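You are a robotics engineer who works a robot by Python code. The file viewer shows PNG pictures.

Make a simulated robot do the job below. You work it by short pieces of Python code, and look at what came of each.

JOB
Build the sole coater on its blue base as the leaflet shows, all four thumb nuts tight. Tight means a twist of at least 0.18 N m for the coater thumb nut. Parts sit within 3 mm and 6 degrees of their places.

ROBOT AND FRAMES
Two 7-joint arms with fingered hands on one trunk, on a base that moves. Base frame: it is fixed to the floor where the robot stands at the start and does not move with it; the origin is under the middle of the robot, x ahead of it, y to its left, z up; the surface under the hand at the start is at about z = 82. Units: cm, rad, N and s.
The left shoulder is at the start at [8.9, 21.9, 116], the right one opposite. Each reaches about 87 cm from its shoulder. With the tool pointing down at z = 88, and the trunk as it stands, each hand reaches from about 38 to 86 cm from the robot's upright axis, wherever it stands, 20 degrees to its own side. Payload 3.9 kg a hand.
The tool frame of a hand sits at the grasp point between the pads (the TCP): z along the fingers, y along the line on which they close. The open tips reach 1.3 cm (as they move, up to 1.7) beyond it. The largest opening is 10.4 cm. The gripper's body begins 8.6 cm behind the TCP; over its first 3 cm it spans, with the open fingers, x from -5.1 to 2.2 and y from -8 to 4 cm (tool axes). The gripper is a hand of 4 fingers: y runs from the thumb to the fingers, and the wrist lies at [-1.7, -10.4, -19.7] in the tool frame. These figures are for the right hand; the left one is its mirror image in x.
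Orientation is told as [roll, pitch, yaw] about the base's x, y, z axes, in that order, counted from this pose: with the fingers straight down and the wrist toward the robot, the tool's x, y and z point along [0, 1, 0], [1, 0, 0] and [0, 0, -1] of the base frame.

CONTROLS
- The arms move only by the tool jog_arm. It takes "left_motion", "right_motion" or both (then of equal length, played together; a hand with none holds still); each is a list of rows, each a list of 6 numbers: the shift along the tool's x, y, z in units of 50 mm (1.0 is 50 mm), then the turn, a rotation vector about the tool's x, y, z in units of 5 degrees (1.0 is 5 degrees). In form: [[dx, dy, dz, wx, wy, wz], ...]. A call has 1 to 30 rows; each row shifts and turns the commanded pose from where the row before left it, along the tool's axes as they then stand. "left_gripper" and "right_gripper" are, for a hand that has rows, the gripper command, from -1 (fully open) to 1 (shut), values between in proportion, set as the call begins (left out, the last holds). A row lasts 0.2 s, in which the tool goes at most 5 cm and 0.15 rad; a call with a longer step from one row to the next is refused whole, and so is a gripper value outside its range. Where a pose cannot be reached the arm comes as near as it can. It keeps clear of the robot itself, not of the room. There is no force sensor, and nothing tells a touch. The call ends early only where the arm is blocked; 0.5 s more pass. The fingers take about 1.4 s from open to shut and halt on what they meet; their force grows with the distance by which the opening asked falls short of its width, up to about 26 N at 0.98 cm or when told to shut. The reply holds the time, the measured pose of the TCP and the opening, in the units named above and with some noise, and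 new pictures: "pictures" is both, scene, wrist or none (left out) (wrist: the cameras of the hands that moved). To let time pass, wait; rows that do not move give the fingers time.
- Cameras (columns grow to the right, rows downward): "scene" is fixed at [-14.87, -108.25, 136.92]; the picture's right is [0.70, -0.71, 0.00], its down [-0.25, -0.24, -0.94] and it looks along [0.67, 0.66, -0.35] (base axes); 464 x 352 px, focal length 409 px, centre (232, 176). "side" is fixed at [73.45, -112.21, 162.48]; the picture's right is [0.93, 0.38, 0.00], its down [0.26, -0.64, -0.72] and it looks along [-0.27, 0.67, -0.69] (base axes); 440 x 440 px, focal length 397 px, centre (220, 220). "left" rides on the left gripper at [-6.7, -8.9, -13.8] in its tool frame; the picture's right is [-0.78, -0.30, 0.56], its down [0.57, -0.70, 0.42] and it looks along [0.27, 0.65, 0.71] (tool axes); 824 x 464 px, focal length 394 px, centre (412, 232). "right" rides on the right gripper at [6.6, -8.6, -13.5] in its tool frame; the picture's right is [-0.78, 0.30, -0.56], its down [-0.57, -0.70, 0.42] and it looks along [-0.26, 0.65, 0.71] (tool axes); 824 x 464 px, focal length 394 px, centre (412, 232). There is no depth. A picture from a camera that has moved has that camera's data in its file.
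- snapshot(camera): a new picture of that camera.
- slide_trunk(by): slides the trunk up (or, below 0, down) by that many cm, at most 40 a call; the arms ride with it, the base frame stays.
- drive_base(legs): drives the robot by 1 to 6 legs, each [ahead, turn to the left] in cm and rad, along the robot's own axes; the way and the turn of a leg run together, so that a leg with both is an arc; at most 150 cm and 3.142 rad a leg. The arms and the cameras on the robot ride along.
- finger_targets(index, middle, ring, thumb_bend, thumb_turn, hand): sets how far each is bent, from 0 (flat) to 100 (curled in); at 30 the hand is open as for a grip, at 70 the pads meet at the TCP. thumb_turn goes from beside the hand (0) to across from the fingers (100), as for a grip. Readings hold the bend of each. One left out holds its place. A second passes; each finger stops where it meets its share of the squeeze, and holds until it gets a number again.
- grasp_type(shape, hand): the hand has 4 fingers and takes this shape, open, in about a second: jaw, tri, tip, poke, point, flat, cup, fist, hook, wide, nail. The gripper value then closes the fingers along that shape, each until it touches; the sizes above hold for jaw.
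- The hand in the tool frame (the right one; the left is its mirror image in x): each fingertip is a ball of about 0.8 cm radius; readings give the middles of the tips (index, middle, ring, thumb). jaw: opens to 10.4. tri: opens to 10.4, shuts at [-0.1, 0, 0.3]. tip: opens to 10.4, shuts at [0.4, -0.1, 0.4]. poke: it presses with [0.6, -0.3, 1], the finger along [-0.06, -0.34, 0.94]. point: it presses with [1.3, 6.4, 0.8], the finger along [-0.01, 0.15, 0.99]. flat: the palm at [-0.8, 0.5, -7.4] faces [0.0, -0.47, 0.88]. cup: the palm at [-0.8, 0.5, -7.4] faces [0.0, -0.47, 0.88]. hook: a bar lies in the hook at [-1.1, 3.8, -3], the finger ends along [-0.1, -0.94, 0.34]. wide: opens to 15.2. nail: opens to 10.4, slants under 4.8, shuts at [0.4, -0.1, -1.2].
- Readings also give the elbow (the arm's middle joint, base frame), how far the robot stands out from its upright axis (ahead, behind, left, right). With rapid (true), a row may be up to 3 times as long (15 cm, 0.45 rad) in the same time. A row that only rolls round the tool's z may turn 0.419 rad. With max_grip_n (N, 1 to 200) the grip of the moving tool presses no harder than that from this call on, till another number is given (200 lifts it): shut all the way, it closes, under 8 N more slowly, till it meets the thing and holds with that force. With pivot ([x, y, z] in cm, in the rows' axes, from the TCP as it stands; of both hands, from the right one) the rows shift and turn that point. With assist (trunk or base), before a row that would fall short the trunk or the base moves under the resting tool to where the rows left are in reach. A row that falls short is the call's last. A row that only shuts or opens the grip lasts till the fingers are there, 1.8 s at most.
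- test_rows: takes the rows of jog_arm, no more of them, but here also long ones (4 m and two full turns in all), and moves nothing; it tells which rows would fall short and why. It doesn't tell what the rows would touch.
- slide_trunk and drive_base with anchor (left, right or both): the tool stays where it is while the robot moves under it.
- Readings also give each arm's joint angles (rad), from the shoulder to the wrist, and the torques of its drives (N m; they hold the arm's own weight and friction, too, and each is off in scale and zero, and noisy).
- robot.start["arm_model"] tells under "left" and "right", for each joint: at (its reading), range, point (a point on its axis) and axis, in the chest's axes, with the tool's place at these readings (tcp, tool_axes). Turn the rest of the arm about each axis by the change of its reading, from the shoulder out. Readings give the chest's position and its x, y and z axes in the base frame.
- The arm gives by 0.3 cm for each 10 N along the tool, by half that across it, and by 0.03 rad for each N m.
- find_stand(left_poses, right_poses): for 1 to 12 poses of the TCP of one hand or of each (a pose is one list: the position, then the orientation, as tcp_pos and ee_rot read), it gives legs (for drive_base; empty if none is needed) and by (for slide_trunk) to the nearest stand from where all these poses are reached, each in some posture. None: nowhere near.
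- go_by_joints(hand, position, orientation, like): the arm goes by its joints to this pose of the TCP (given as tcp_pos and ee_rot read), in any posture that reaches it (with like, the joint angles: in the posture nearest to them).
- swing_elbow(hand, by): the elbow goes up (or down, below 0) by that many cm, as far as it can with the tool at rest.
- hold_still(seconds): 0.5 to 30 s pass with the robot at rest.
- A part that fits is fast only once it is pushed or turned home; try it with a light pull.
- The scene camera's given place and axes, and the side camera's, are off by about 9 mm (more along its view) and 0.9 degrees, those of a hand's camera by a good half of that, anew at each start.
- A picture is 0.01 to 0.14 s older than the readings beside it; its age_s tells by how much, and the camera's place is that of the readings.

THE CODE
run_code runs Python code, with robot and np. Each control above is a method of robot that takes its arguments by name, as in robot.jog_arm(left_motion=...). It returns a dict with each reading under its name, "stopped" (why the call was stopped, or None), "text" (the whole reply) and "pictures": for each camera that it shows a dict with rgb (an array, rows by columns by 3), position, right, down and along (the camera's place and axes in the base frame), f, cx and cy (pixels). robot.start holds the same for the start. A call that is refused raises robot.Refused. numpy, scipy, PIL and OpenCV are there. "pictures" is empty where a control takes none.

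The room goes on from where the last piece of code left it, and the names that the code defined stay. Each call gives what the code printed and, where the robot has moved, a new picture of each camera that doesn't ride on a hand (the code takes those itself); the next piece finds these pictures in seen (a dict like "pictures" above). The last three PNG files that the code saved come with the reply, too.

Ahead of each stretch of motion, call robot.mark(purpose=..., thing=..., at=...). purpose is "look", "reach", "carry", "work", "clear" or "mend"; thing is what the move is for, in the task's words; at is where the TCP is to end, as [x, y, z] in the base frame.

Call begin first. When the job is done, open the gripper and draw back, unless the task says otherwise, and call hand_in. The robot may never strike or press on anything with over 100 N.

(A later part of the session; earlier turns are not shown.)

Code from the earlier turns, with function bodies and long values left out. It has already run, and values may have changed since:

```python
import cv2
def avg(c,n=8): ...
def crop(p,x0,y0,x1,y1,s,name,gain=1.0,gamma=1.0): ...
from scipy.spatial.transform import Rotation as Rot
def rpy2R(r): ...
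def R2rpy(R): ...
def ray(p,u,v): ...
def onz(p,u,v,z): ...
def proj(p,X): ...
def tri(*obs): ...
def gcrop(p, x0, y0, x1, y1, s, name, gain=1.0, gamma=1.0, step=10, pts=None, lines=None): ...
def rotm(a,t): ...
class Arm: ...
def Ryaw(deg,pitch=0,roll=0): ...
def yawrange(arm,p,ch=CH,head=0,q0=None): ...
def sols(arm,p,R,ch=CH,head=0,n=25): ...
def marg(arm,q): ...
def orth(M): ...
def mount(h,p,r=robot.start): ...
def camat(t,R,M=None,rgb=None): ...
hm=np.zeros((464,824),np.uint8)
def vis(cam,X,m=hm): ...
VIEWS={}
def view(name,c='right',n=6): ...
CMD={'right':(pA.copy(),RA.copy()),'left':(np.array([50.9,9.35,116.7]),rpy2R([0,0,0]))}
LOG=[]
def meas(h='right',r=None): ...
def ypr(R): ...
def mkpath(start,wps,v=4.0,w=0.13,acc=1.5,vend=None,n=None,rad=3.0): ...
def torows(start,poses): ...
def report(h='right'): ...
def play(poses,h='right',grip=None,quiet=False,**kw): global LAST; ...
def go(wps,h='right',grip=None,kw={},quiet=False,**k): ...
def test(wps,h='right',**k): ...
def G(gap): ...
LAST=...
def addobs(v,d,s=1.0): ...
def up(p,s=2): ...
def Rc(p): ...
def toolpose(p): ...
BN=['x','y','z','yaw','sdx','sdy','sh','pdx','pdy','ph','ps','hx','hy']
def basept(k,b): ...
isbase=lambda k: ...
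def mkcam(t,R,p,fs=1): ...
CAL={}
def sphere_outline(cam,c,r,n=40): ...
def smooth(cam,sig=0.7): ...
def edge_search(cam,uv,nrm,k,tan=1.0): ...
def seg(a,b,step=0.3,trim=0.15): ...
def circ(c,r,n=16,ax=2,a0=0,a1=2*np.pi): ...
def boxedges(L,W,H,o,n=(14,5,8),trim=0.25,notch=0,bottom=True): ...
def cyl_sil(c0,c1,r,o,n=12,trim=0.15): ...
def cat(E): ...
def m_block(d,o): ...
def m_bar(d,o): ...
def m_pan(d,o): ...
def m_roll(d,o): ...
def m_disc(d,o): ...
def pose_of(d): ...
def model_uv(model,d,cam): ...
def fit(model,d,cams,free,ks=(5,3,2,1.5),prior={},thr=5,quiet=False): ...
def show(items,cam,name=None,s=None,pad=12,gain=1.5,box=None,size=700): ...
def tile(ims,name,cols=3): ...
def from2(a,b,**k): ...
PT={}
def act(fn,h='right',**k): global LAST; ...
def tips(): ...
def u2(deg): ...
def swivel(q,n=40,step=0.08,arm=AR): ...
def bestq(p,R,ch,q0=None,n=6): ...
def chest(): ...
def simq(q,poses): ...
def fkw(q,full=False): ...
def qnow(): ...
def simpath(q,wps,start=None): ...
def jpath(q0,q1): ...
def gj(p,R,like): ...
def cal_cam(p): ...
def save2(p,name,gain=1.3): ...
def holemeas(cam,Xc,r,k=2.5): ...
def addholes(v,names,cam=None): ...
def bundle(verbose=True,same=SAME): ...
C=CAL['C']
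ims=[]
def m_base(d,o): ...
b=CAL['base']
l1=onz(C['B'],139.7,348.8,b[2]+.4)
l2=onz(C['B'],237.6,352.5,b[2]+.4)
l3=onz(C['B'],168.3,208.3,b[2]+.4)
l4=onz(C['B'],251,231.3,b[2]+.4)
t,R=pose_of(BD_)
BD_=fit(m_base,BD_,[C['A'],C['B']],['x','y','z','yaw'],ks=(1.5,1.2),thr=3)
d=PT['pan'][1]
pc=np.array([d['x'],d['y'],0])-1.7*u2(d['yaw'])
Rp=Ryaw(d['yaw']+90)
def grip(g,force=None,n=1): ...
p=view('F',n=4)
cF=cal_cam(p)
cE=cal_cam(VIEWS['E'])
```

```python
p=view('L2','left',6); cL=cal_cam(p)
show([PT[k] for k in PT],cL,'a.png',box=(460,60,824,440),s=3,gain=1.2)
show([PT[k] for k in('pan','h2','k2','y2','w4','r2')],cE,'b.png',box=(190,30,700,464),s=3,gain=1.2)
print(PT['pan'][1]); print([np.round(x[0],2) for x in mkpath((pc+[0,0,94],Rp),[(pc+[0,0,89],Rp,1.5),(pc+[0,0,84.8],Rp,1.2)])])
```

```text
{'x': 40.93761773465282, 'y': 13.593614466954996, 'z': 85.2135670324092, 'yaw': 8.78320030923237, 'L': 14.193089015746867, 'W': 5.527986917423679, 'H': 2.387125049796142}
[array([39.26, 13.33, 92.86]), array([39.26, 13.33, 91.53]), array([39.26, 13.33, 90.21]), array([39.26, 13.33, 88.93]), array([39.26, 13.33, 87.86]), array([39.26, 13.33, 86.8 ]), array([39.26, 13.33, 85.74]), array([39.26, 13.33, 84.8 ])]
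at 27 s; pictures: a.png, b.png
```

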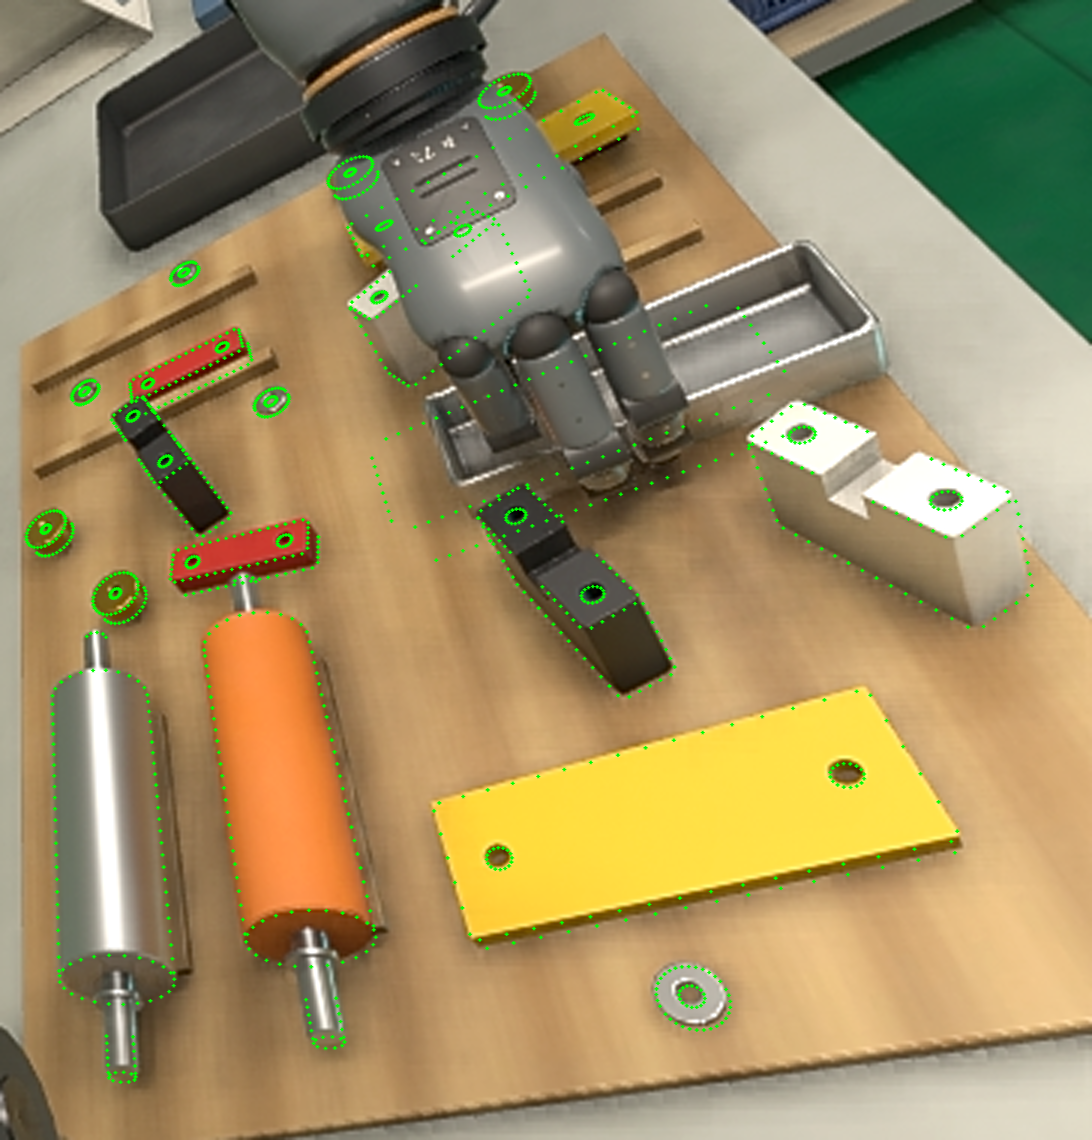

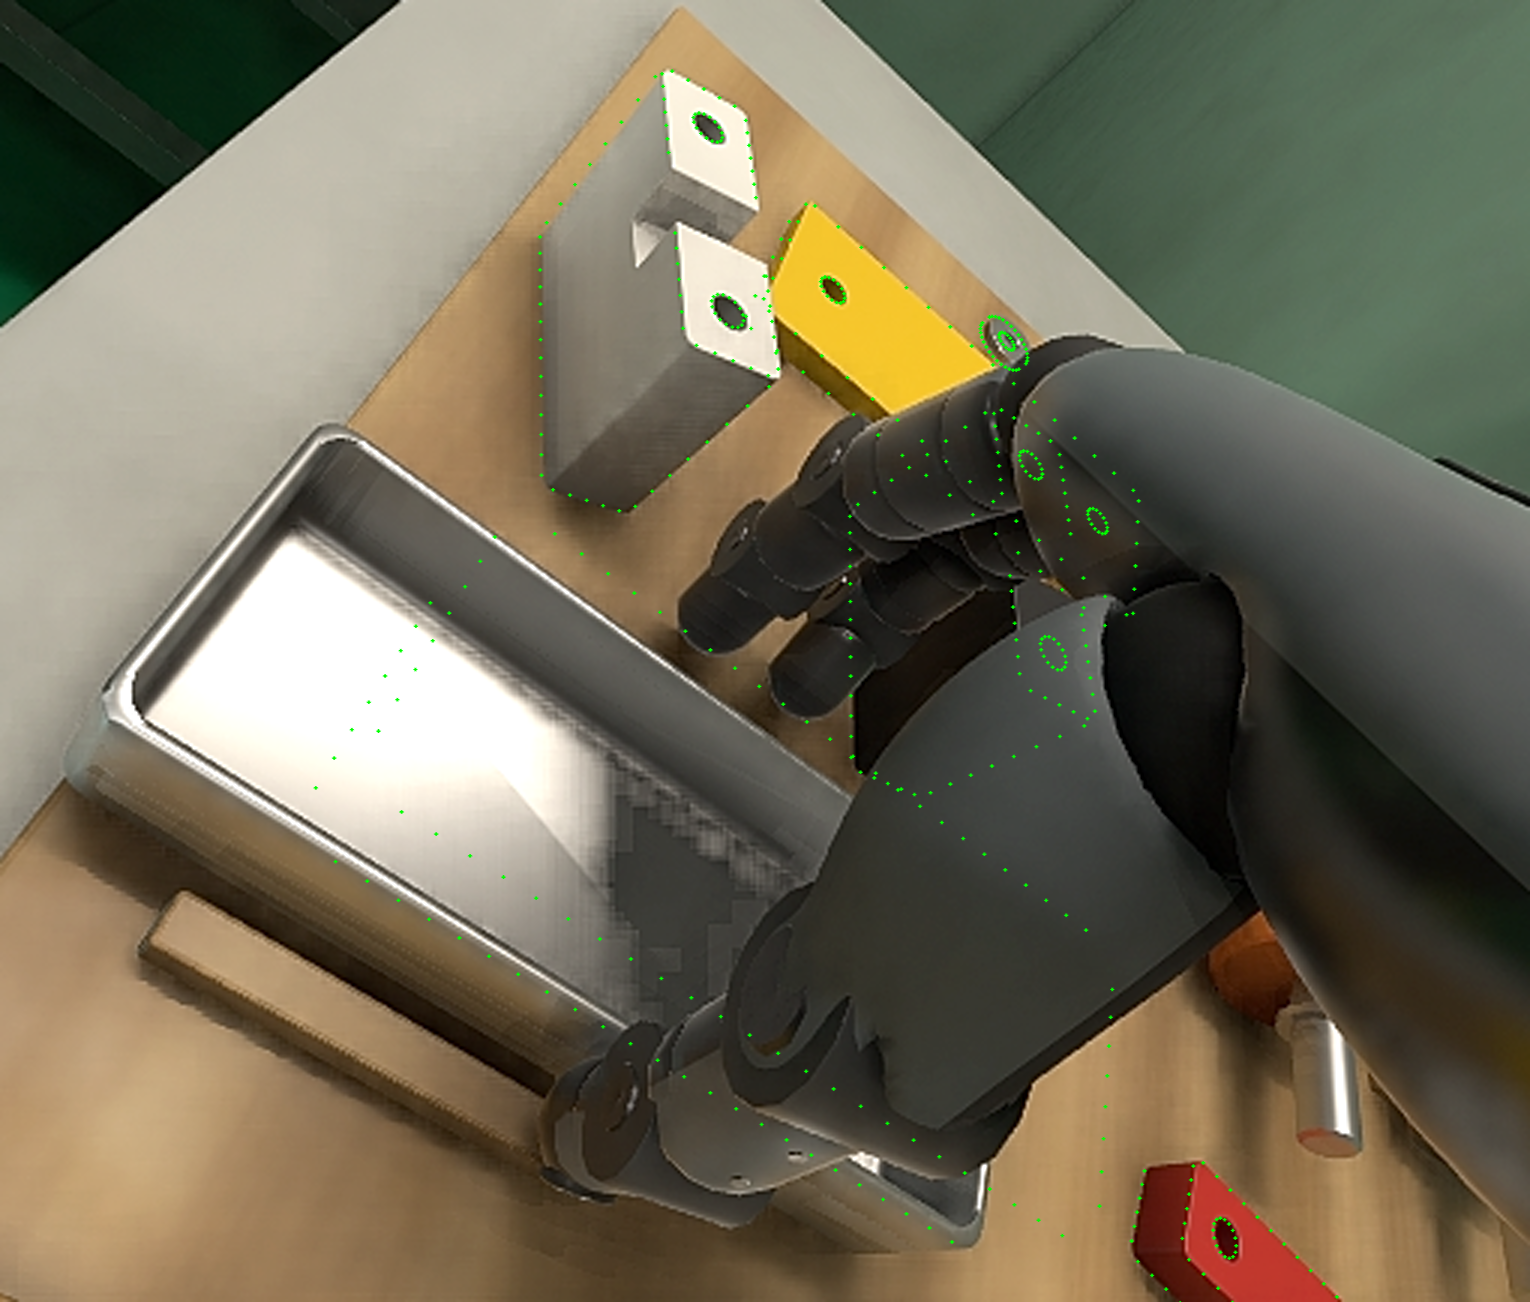

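```python
def polymask(*polys,dil=7):
    m=np.zeros((464,824),np.uint8)
    for P_ in polys: cv2.fillPoly(m,[np.array(P_,np.int32)],1)
    return cv2.dilate(m,np.ones((dil,dil)))
d=dict(PT['pan'][1]); q=np.array([d['x'],d['y'],0])-3.0*u2(d['yaw'])-1.0*u2(d['yaw']+90); d['x'],d['y']=q[:2]
THUMB=[(370,400),(372,385),(405,368),(430,355),(435,335),(460,320),(475,285),(500,255),(560,228),(824,228),(824,464),(640,464),(600,340),(530,400),(520,415),(480,418),(445,418),(440,440),(400,435),(375,425)]
cF['mask']=polymask(THUMB,[(410,260),(440,190),(540,140),(600,150),(600,300),(470,295)])
cL['mask']=polymask([(570,60),(640,60),(690,160),(692,220),(655,228),(620,230),(605,170)])
d=fit(m_pan,d,[cF,cL],['x','y','z','yaw'],ks=(8,5,3,2,1.5),prior=dict(z=.03)); PT['pan']=(m_pan,d)
def intool(d,tool):
    t,R=pose_of(d); return tool[1].T@(t-tool[0]),tool[1].T@R
def todict(d,t,R):
    a=Rot.from_matrix(R).as_euler('xyz',degrees=True); e=dict(d); e.update(x=t[0],y=t[1],z=t[2],rx=a[0],ry=a[1],yaw=a[2]); return e
def fromtool(d,rel,tool): return todict(d,tool[0]+tool[1]@rel[0],tool[1]@rel[1])
REL=intool(d,cF['tool']); print(REL)
robot.mark(purpose="carry",thing="pan",at=[50.8,-51.3,85.6])
go([(CMD['right'][0]+[0,0,7],Rp)],v=1.5)
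p=view('G',n=4); cG=cal_cam(p); cG['mask']=cF['mask']; cL=cal_cam(view('L3','left',4))
d2=fromtool(d,REL,cG['tool']); print({k:round(v,2) for k,v in d2.items()},tips().tolist())
tile([show([(m_pan,d)],cF,box=(190,150,540,464),s=2,gain=1.2),show([(m_pan,d2)],cG,box=(190,150,540,464),s=2,gain=1.2),show([(m_pan,d2)],cL,gain=1.2,pad=25)],'a.png',2)
```

```text
x=38.27(0.01) y=12.19(0.01) z=85.30(0.01) yaw=9.10(0.06) n [50, 37] rms 0.35
(array([ 1.276, -0.963, -0.479]), array([[-1.   ,  0.007,  0.004],
       [ 0.007,  1.   , -0.002],
       [-0.004, -0.002, -1.   ]]))
t=28.7 right tcp [39.13 13.25 91.67] ypr [98.7  0.1  0.2] err [-0.13 -0.08 -0.13] rerr [-0.15  0.21 -0.06] gap 5.04 stop None q [ 0.71  0.72 -0.96  2.2   1.12 -1.17 -0.13] ch 120.76
{'x': np.float64(38.03), 'y': np.float64(12.1), 'z': np.float64(92.23), 'yaw': np.float64(9.06), 'L': 14.19, 'W': 5.53, 'H': 2.39, 'rx': np.float64(-0.01), 'ry': np.float64(-0.03)} [[0.94, 2.36, 0.37], [-1.1, 2.4, 0.38], [-2.99, -0.48, -6.47], [0.02, -4.53, 0.29]]
at 29 s; pictures: scene, side, a.png
```

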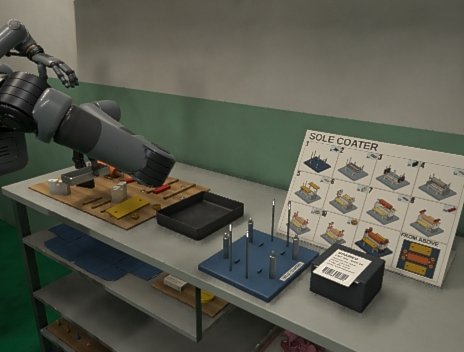

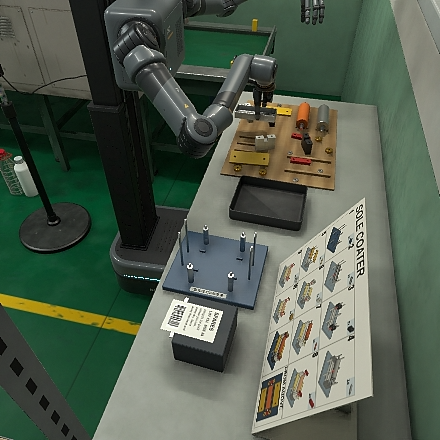

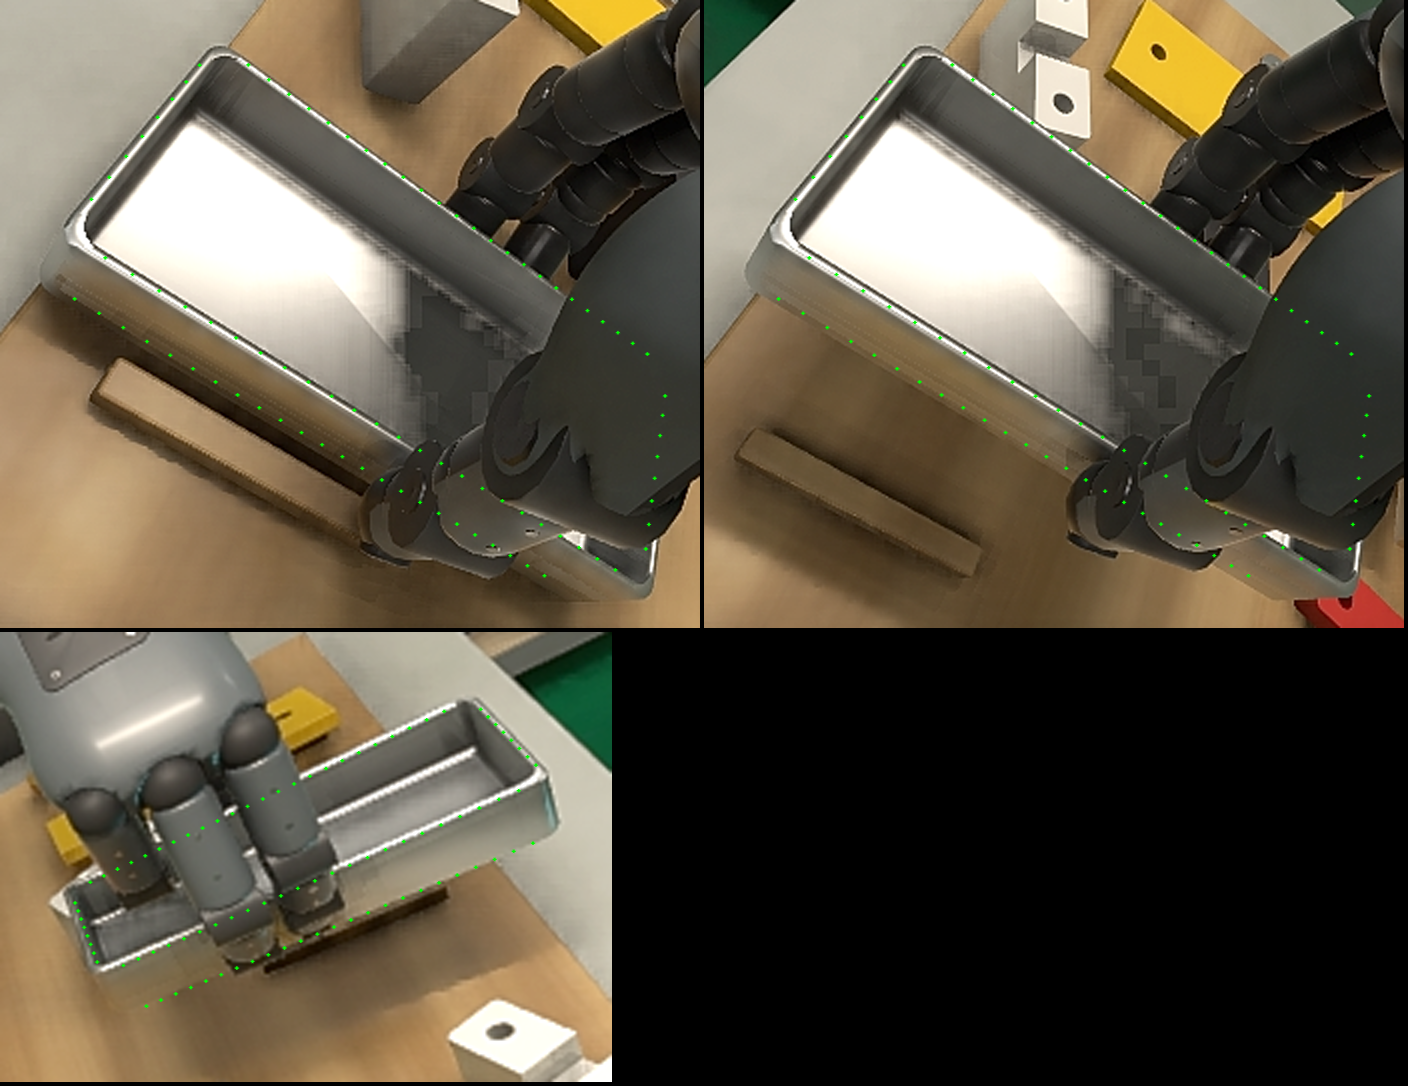

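```python
def m_pan2(d,o):
    hx,hy,H,rho,rc=d['L']/2,d['W']/2,d['H'],0.1,0.55;E=[]
    def sil(c0,c1,out,n,vis):
        s=cyl_sil(c0,c1,rho,o,n,.05); m=(np.array(c0)+c1)/2
        k=int(np.argmax([(x[0].mean(0)-m)@out for x in s])); return (s[k][0],s[k][1],vis)
    for s in(1,-1):
        vy=s*o[1]>hy; vx=s*o[0]>hx
        E.append(sil((-hx+.7,s*(hy-rho),-rho),(hx-.7,s*(hy-rho),-rho),np.array([0,s,1.]),30,not vy))
        E.append(sil((s*(hx-rho),-hy+.7,-rho),(s*(hx-rho),hy-.7,-rho),np.array([s,0,1.]),14,not vx))
        E.append(sil((-hx+.7,s*(hy-rho),rho-H),(hx-.7,s*(hy-rho),rho-H),np.array([0,s,-1.]),30,vy))
        E.append(sil((s*(hx-rho),-hy+.7,rho-H),(s*(hx-rho),hy-.7,rho-H),np.array([s,0,-1.]),14,vx))
        for t in(1,-1):
            c=np.array([s*(hx-rc),t*(hy-rc),0]); sl=cyl_sil(c+[0,0,-.2],c+[0,0,-H+.2],rc,o,8,.05)
            for x in sl:
                dd=x[0].mean(0)-c; E.append((x[0],x[1],dd[0]*s>0 and dd[1]*t>0))
        # inner rim on the near sides (occluding edge)
        w=d['w']
        E.append(sil((-hx+.9,s*(hy-w+rho),-rho),(hx-.9,s*(hy-w+rho),-rho),np.array([0,-s,1.]),30,vy))
        E.append(sil((s*(hx-w+rho),-hy+.9,-rho),(s*(hx-w+rho),hy-.9,-rho),np.array([-s,0,1.]),14,vx))
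    return cat(E)
d0=dict(x=40.94,y=13.59,z=85.3,yaw=8.8,L=14.4,W=5.7,H=2.45,w=.25)
d0=fit(m_pan2,d0,[C['C'],C['L1'],C['D']],['x','y','z','yaw','L','W','H','w'],ks=(2.5,2,1.5,1.2),thr=3)
d3=dict(d2);d3.update({k:d0[k] for k in 'LWHw'})
cL['mask']=polymask([(575,60),(640,60),(690,160),(692,200),(655,215),(610,190),(590,150)])
d3=fit(m_pan2,d3,[cG],['x','y','z','yaw','rx','ry'],ks=(4,3,2,1.5,1.2),thr=3,prior=dict(z=.05,rx=.3,ry=.3))
tile([show([(m_pan2,d0)],C['C'],gain=1.2,size=800),show([(m_pan2,d0)],C['L1'],gain=1.2,size=800),show([(m_pan2,d3)],cG,box=(190,150,540,464),s=2,gain=1.2),show([(m_pan2,d3)],cL,gain=1.2,pad=25)],'a.png',2)
print(intool(d3,cG['tool']))
```

```text
x=40.92(0.01) y=13.60(0.00) z=85.17(0.01) yaw=8.79(0.06) L=14.31(0.02) W=5.71(0.01) H=2.31(0.02) w=0.21(0.01) n [116, 119, 70] rms 0.23
x=38.14(0.00) y=11.92(0.01) z=92.47(0.01) yaw=8.45(0.09) rx=-0.63(0.14) ry=-0.16(0.15) n [75] rms 0.29
(array([ 1.198, -1.16 , -0.718]), array([[-1.   , -0.004,  0.006],
       [-0.004,  1.   ,  0.009],
       [-0.006,  0.009, -1.   ]]))
at 29 s; pictures: a.png
```

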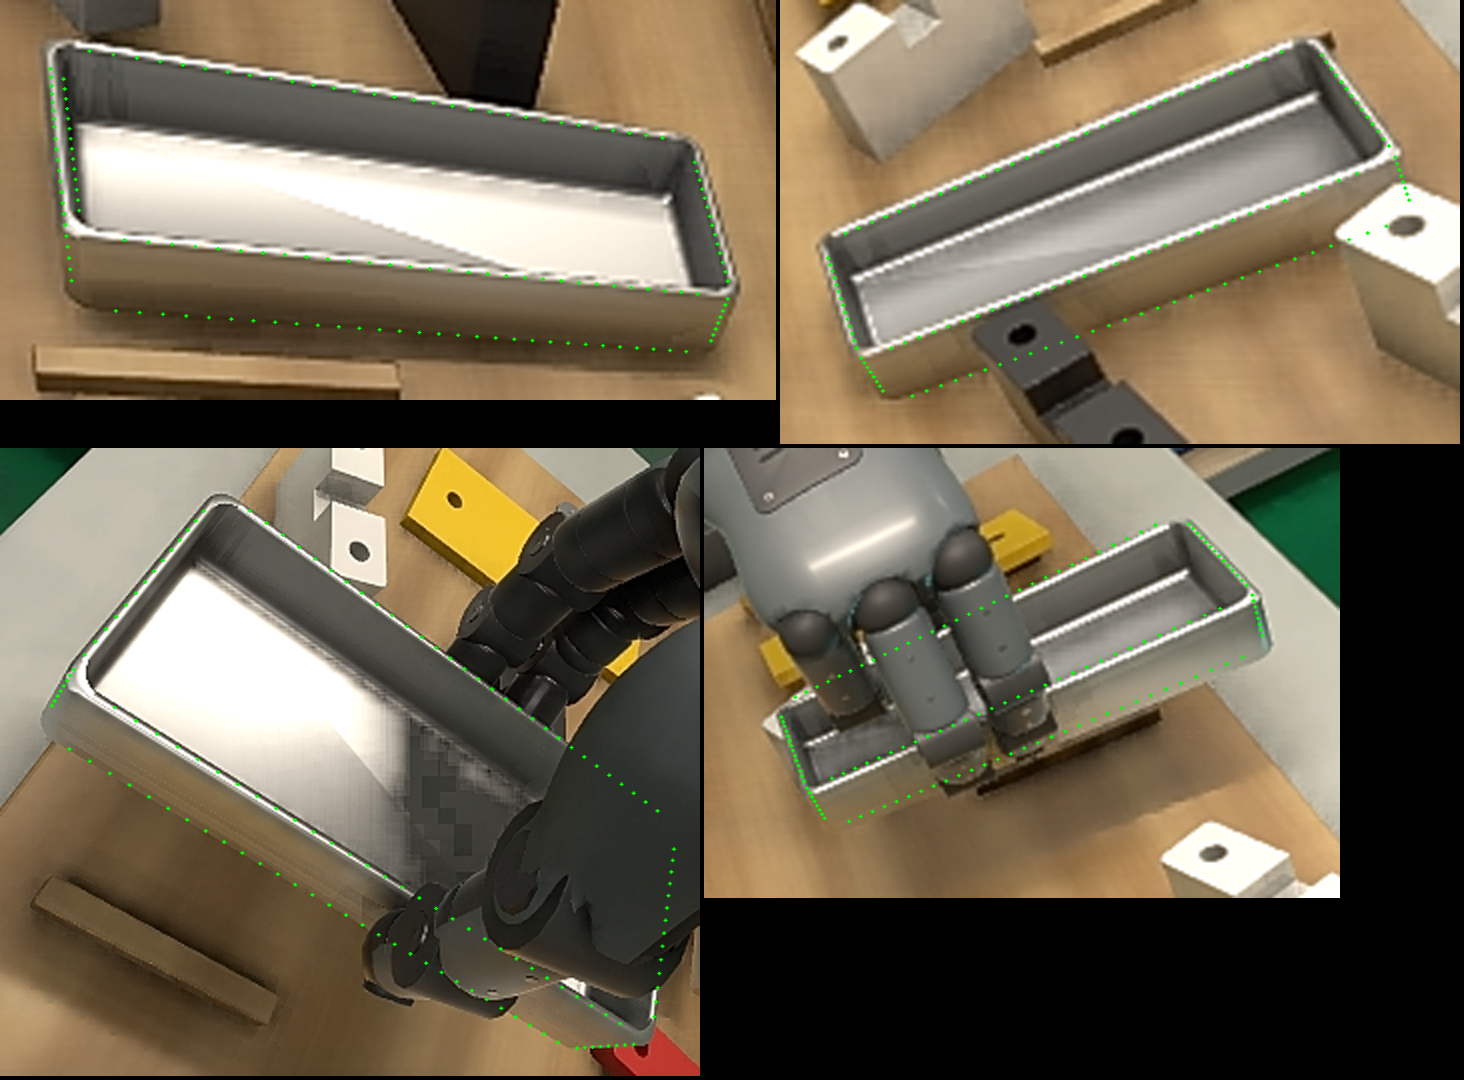

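```python
def bpt(u,v,w=0):
    t,R=pose_of(BD_); return t+R@np.array([u,v,w],float)
BY=BD_['yaw']
tp=bpt(1.15,1.08,1.95); Rb=Ryaw(BY+90)
W=[((44,5,96),Ryaw(96)),((56,-15,98),Ryaw(90)),((54,-41,99.5),Ryaw(95)),((tp[0],tp[1],99.8),Rb,2.5),(tp+[0,0,2.2],Rb,1.8)]
print(simpath(qnow(),W,CMD['right'])[0]); test(W)
```

```text
err 0.000 marg 0.23 q2max 1.56 q6max -1.17 end [ 0.11  1.35 -0.1   1.09  1.99 -1.69 -1.89] elb [ 22. -47. 115.]
every row is in reach
right fingertips at the last pose, as now bent (base frame): [[49.3, -48.9, 87.3], [51.3, -48.7, 87.3], [53.5, -51.4, 94.1], [51.0, -55.7, 87.4]]
at 29 s; pictures: scene, side
```

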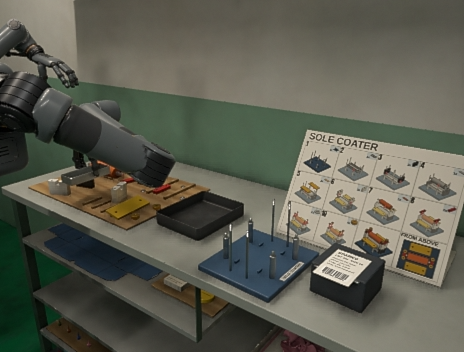

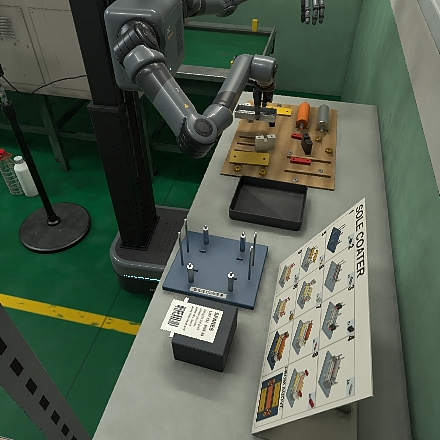

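```python
robot.mark(purpose="carry",thing="pan",at=tp.tolist())
go(W[:3]+[((tp[0],tp[1],98.8),Rb,3)])
p=view('H',n=6); cH=cal_cam(p); cH['mask']=cF['mask']
RELp=(np.array([1.15,-1.08,-0.5]),np.diag([-1.,1,-1])); dp=dict(d0,L=14.5,W=5.8,H=2.45)
dH=fromtool(dp,RELp,cH['tool'])
show([(m_pan2,dH),(m_base,BD_)],cH,'a.png',box=(150,100,700,464),s=3,gain=1.3)
```

```text
t=33.3 right tcp [ 50.41 -51.33  99.  ] ypr [96.8  0.   0.1] err [-0.06 -0.11  0.2 ] rerr [-0.01  0.06 -0.15] gap 5.07 stop None q [ 0.02  1.52  0.08  1.19  2.12 -1.8  -1.75] ch 120.8
at 33 s; pictures: scene, side, a.png
```

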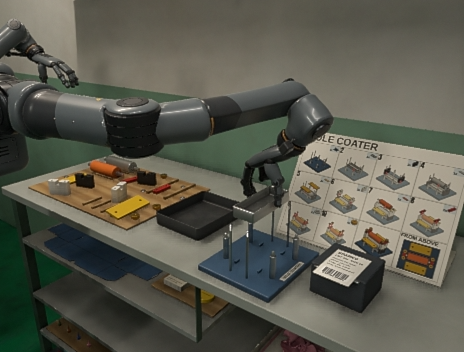

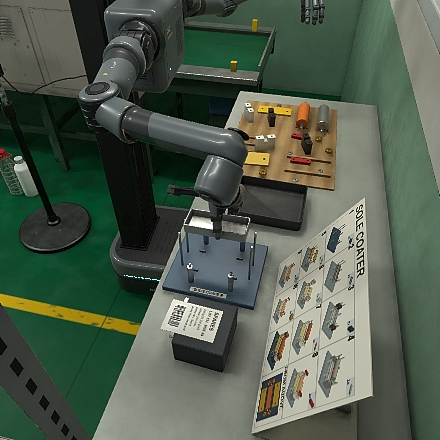

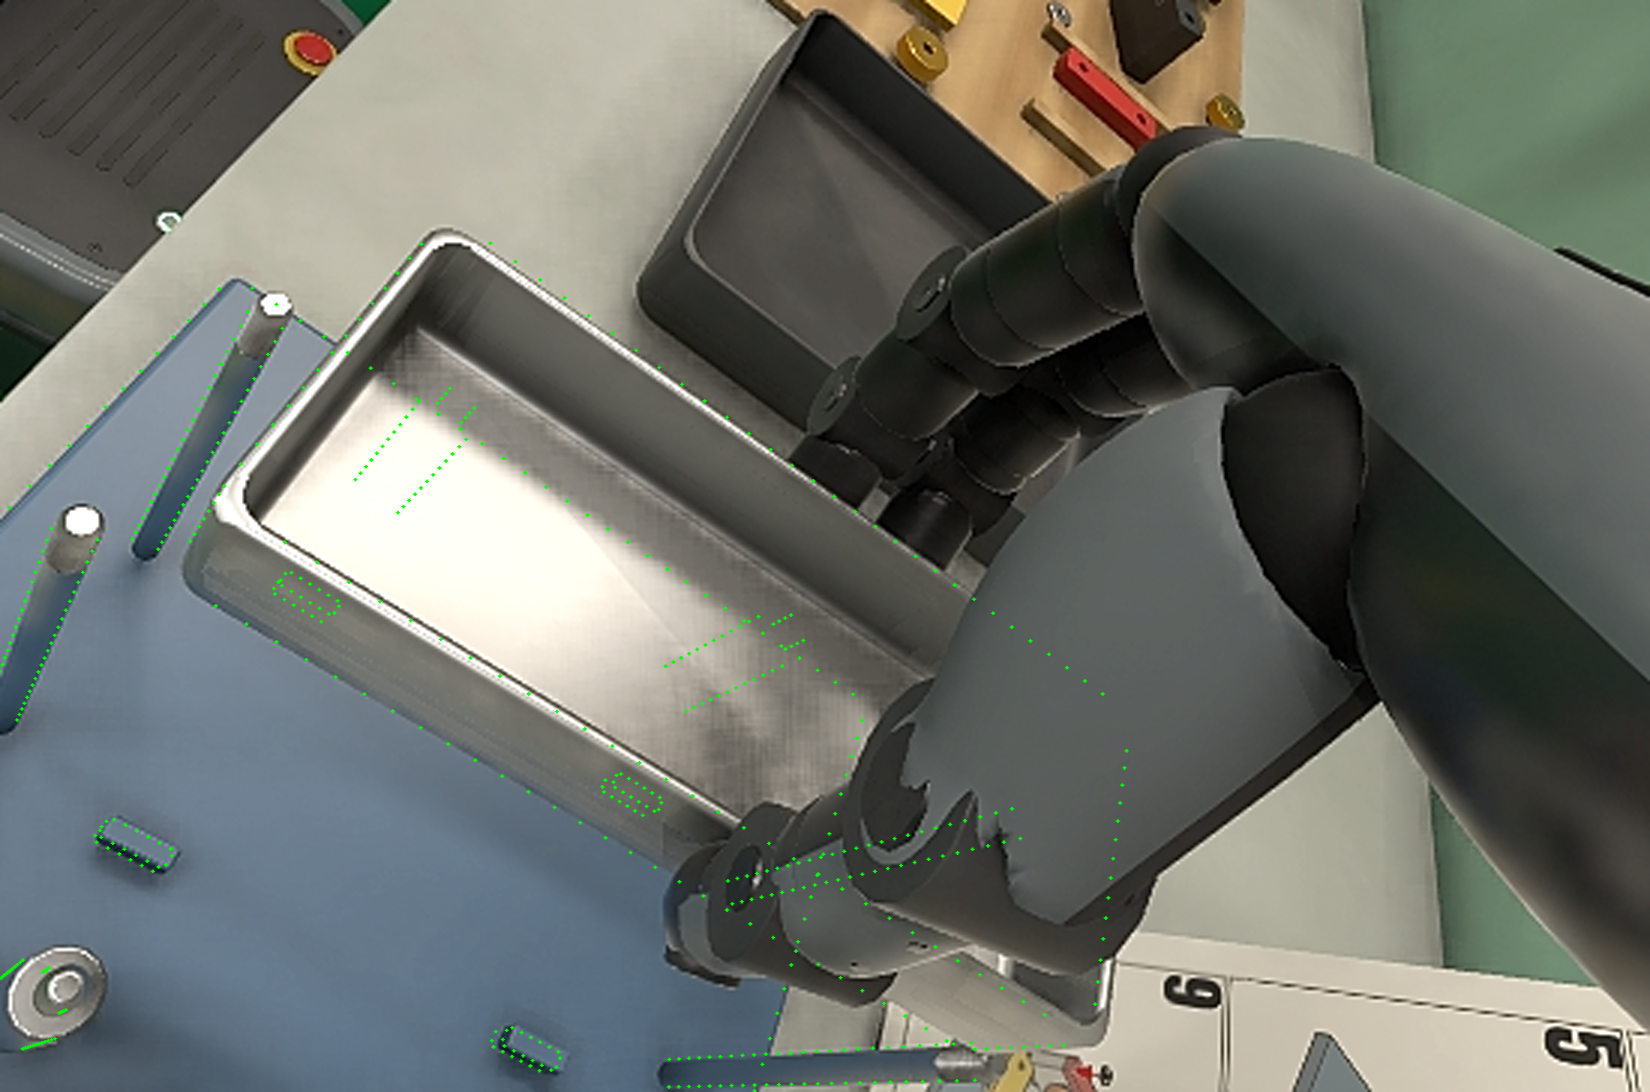

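```python
PANM=[(225,240),(295,175),(460,290),(520,420),(515,450),(440,430),(375,392),(208,295)]
def locate(cam,mask=None,base=None,quiet=False,**over):
    c=dict(cam); c['mask']=mask; b=dict(BD_ if base is None else base,rx=0,ry=0,**over)
    return fit(m_base,b,[c],['x','y','z','yaw','rx','ry'],ks=(3,2,1.5,1.2),thr=3,prior=dict(x=.1,y=.1,z=.07,yaw=.1,rx=.07,ry=.07),quiet=quiet)
bH=locate(cH,np.maximum(cF['mask'],polymask(PANM)))
dH2=fit(m_pan2,dH,[cH],['x','y','z','yaw','rx','ry','L','W','w'],ks=(2.5,2,1.5,1.2),thr=3,prior=dict(z=.03,rx=.3,ry=.3)); print(intool(dH2,cH['tool']))
go([(tp+[0,0,1.5],Rb)],v=2.0)
p=view('I',n=6); cI=cal_cam(p); cI['mask']=cF['mask']
bI=locate(cI,np.maximum(cF['mask'],polymask(PANM)))
dI=fit(m_pan2,fromtool(dH2,intool(dH2,cH['tool']),cI['tool']),[cI],['x','y','z','yaw','rx','ry'],ks=(2,1.5,1.2),thr=3,prior=dict(z=.03,rx=.3,ry=.3))
def relto(d,b):
    t,R=intool(d,pose_of(b)); return t,Rot.from_matrix(R).as_euler('xyz',degrees=True)
print(relto(dI,bI))
show([(m_pan2,dI),(m_base,bI)],cI,'a.png',box=(100,20,600,464),s=3,gain=1.3)
```

```text
x=49.52(0.00) y=-52.44(0.00) z=83.71(0.02) yaw=7.00(0.02) rx=0.05(0.04) ry=-0.04(0.03) n [210] rms 0.22
x=49.56(0.02) y=-52.46(0.02) z=99.48(0.03) yaw=6.98(0.11) rx=0.00(0.26) ry=-0.67(0.26) L=14.70(0.04) W=5.74(0.02) w=0.23(0.01) n [73] rms 0.23
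(array([ 1.001, -1.073, -0.493]), array([[-1.   ,  0.004,  0.012],
       [ 0.004,  1.   ,  0.   ],
       [-0.012,  0.   , -1.   ]]))
t=35.2 right tcp [ 50.5  -51.16  87.  ] ypr [96.8  0.1  0.2] err [0.03 0.06 0.01] rerr [-0.13  0.16 -0.15] gap 5.07 stop None q [ 0.11  1.33 -0.09  1.08  1.96 -1.69 -1.89] ch 120.64
x=49.48(0.00) y=-52.40(0.00) z=83.59(0.01) yaw=6.95(0.01) rx=0.09(0.04) ry=-0.04(0.02) n [246] rms 0.21
x=49.61(0.00) y=-52.38(0.00) z=87.48(0.01) yaw=6.83(0.06) rx=-0.05(0.10) ry=-1.07(0.12) n [73] rms 0.16
(array([0.136, 0.007, 3.888]), array([-0.135, -1.031, -0.127]))
at 35 s; pictures: scene, side, a.png
```

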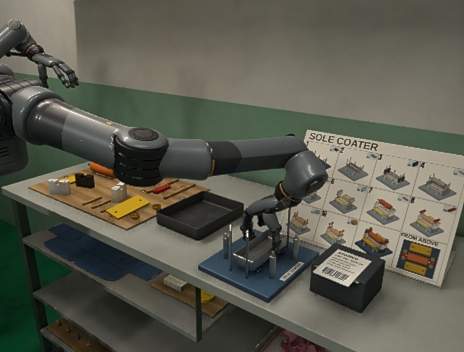

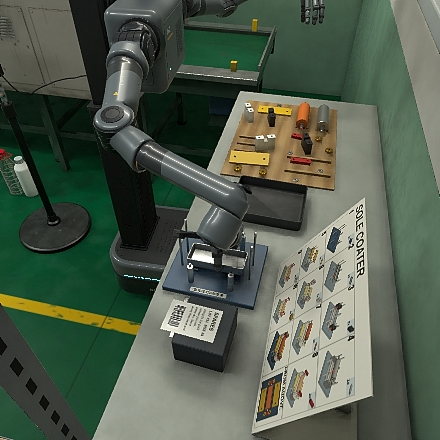

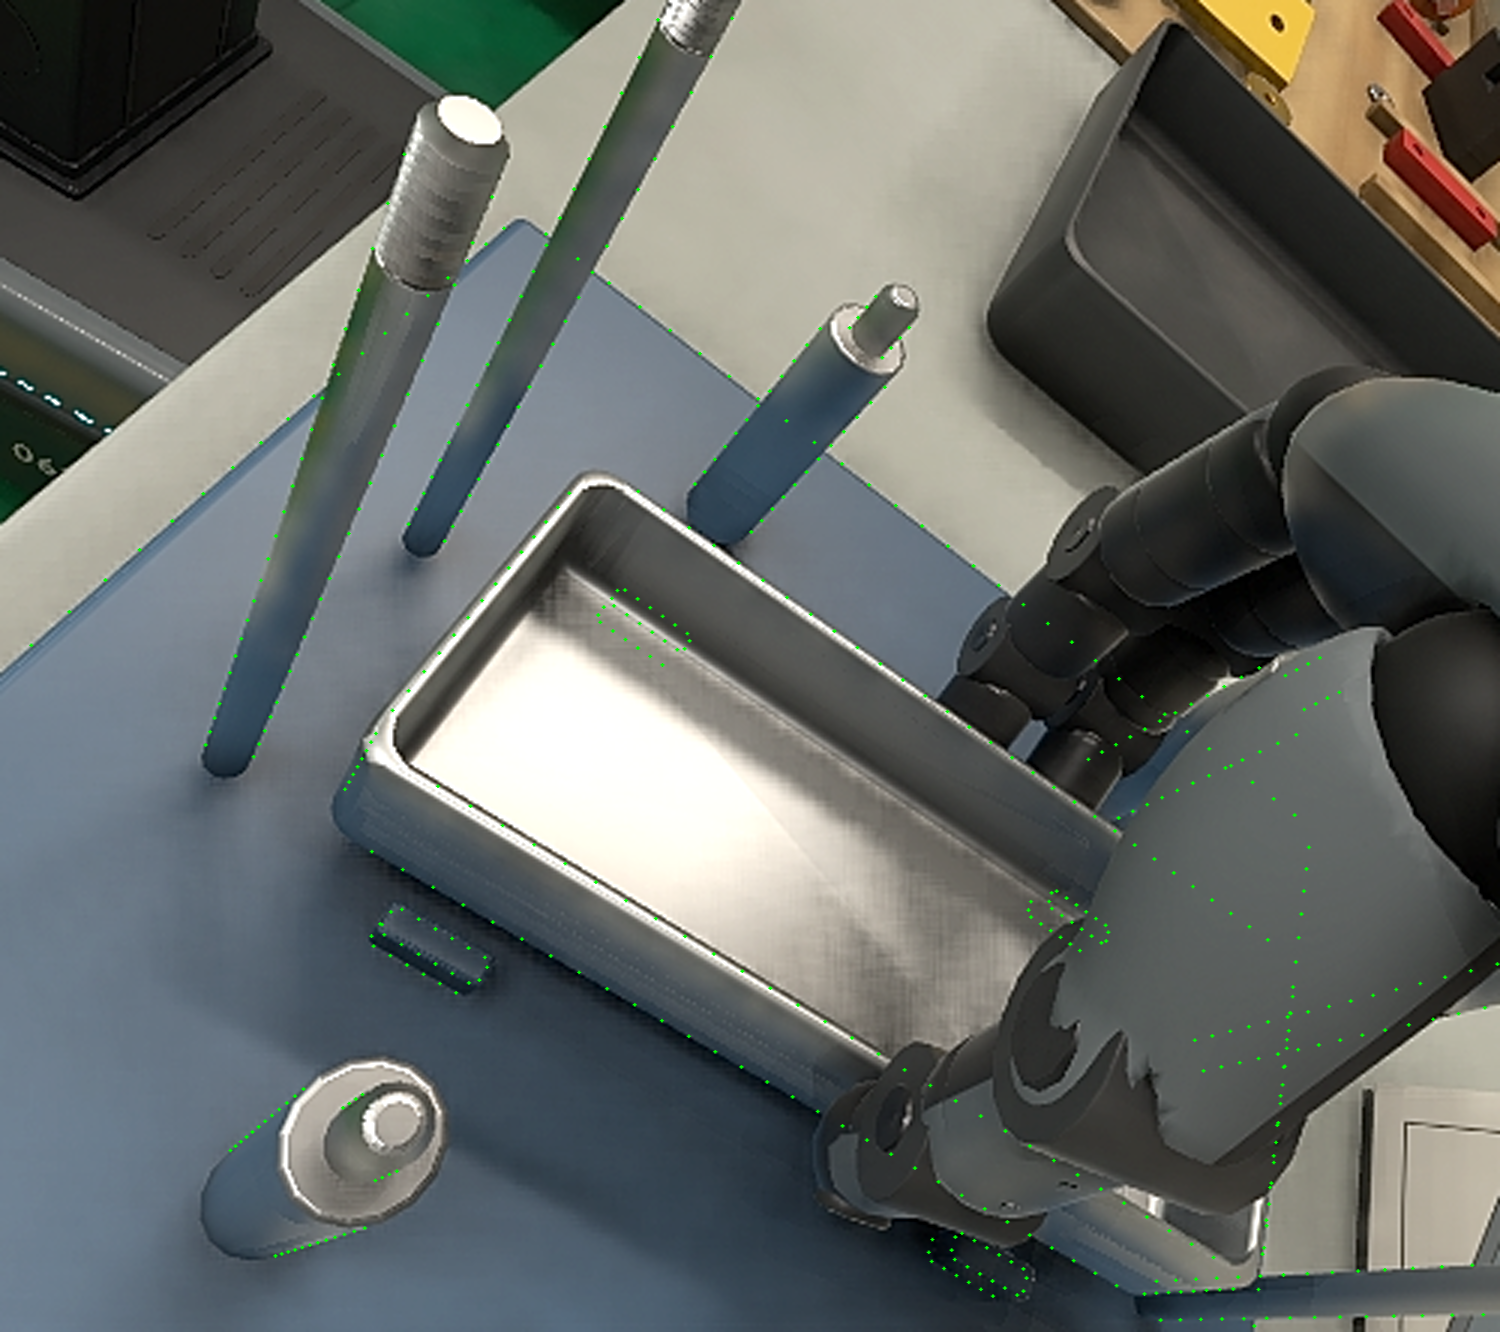

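```python
c=CMD['right'][0]; U=u2(BY);V=u2(BY+90)
go([(c-0.12*U+[0,0,-.5],Rb),(c-0.12*U+[0,0,-1.45],Rb)],v=0.5)
p=view('J',n=4); cJ=cal_cam(p); cJ['mask']=cF['mask']
bJ=locate(cJ,np.maximum(cF['mask'],polymask(PANM)))
dJ=fit(m_pan2,fromtool(dI,intool(dI,cI['tool']),cJ['tool']),[cJ],['x','y','z','yaw','rx','ry'],ks=(2,1.5,1.2),thr=3,prior=dict(z=.03,rx=.3,ry=.3))
print(relto(dJ,bJ),LAST['right_joint torques'],LOG[-2][1]['right_joint torques'])
show([(m_pan2,dJ),(m_base,bJ)],cJ,'a.png',box=(100,120,600,464),s=3,gain=1.3)
```

```text
t=36.1 right tcp [ 50.29 -51.27  86.05] ypr [96.7  0.5 -0.1] err [-0.06 -0.03  0.51] rerr [-0.44 -0.17 -0.27] gap 5.02 stop None q [ 0.12  1.31 -0.1   1.06  1.94 -1.68 -1.91] ch 120.56
x=49.43(0.00) y=-52.49(0.00) z=83.53(0.01) yaw=6.91(0.01) rx=0.11(0.04) ry=-0.14(0.02) n [242] rms 0.23
x=49.41(0.00) y=-52.49(0.01) z=86.58(0.01) yaw=6.50(0.07) rx=-0.50(0.13) ry=-2.36(0.16) n [71] rms 0.21
(array([-0.021,  0.005,  3.055]), array([-0.618, -2.217, -0.404])) [7.1, 13.84, 6.6, 2.08, 0.13, 0.39, 0.0] [8.78, 17.39, 9.08, 2.59, 0.2, -0.02, 0.12]
at 36 s; pictures: scene, side, a.png
```

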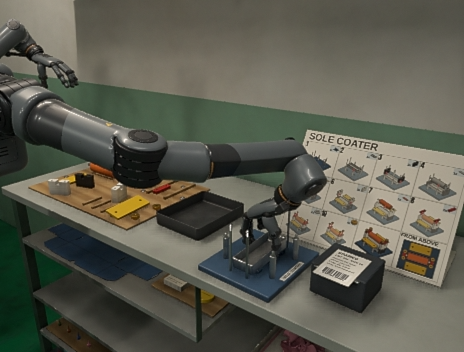

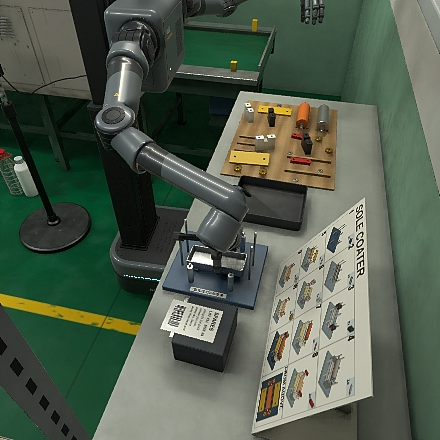

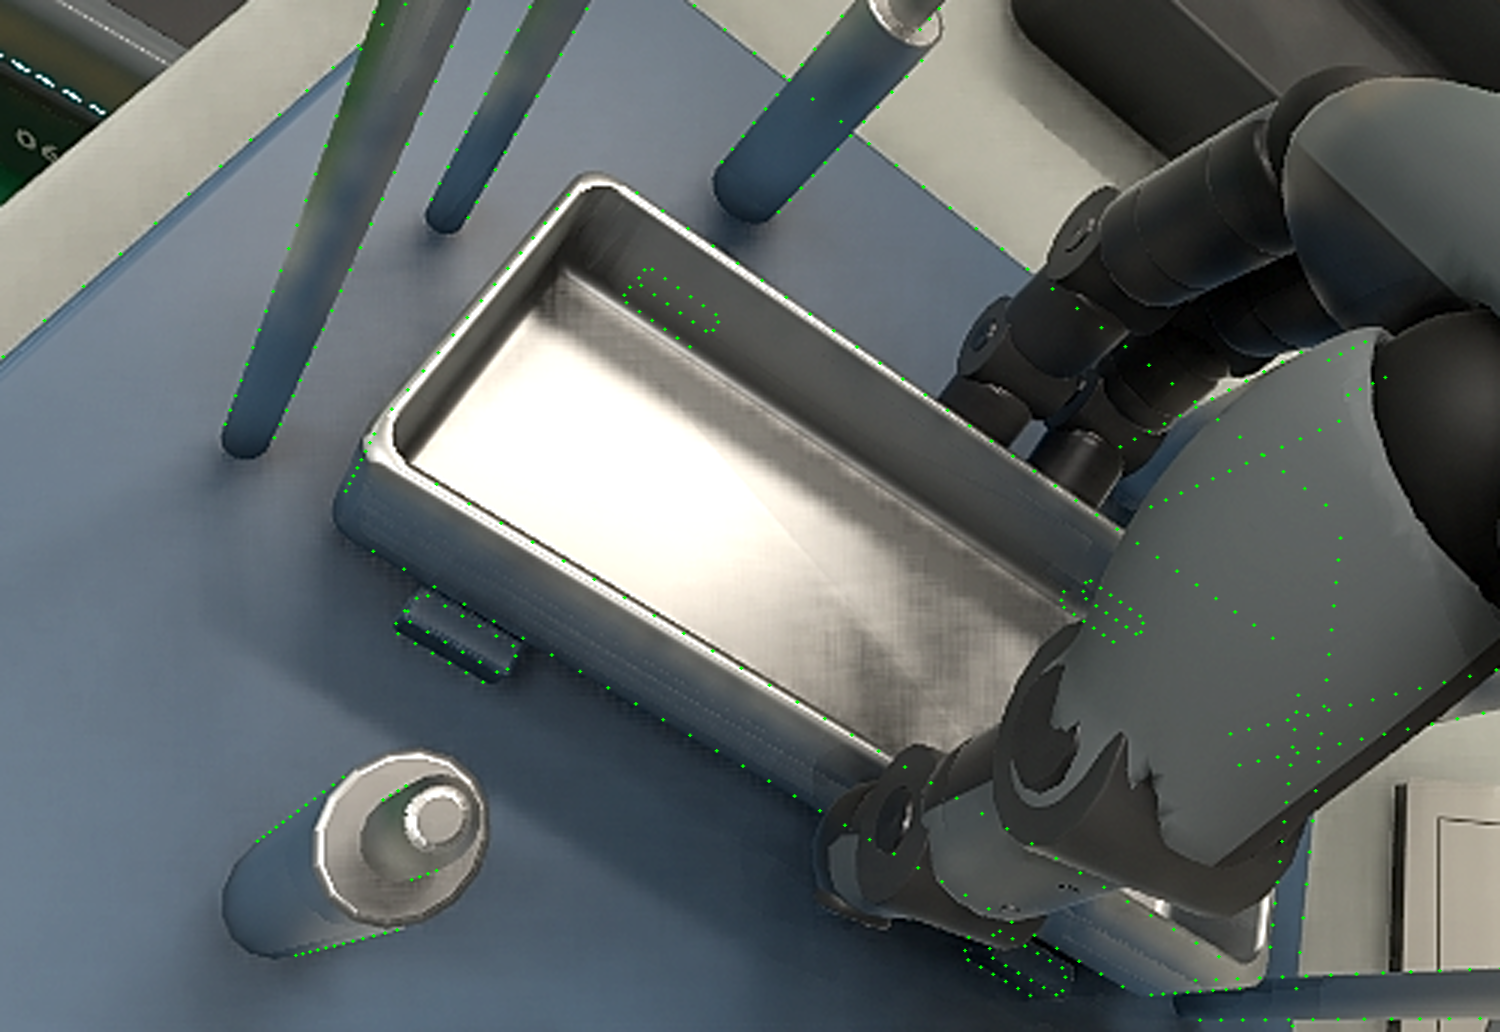

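```python
p=view('J',n=16); cJ['rgb']=p['rgb']; cJ.pop('_sm',None)
a=gcrop(cJ,200,270,300,360,7,None,2.4,0.8,10); b=gcrop(cJ,400,400,540,464,7,None,2.4,0.8,10)
sd=avg('side',10); c_=gcrop(sd,175,235,265,295,10,None,1.5,0.8,10); sc=avg('scene',10); d_=gcrop(sc,220,220,310,290,9,None,1.8,.8,10)
tile([a,b,c_,d_],'a.png',2)
```

```text
at 36 s; pictures: a.png
```

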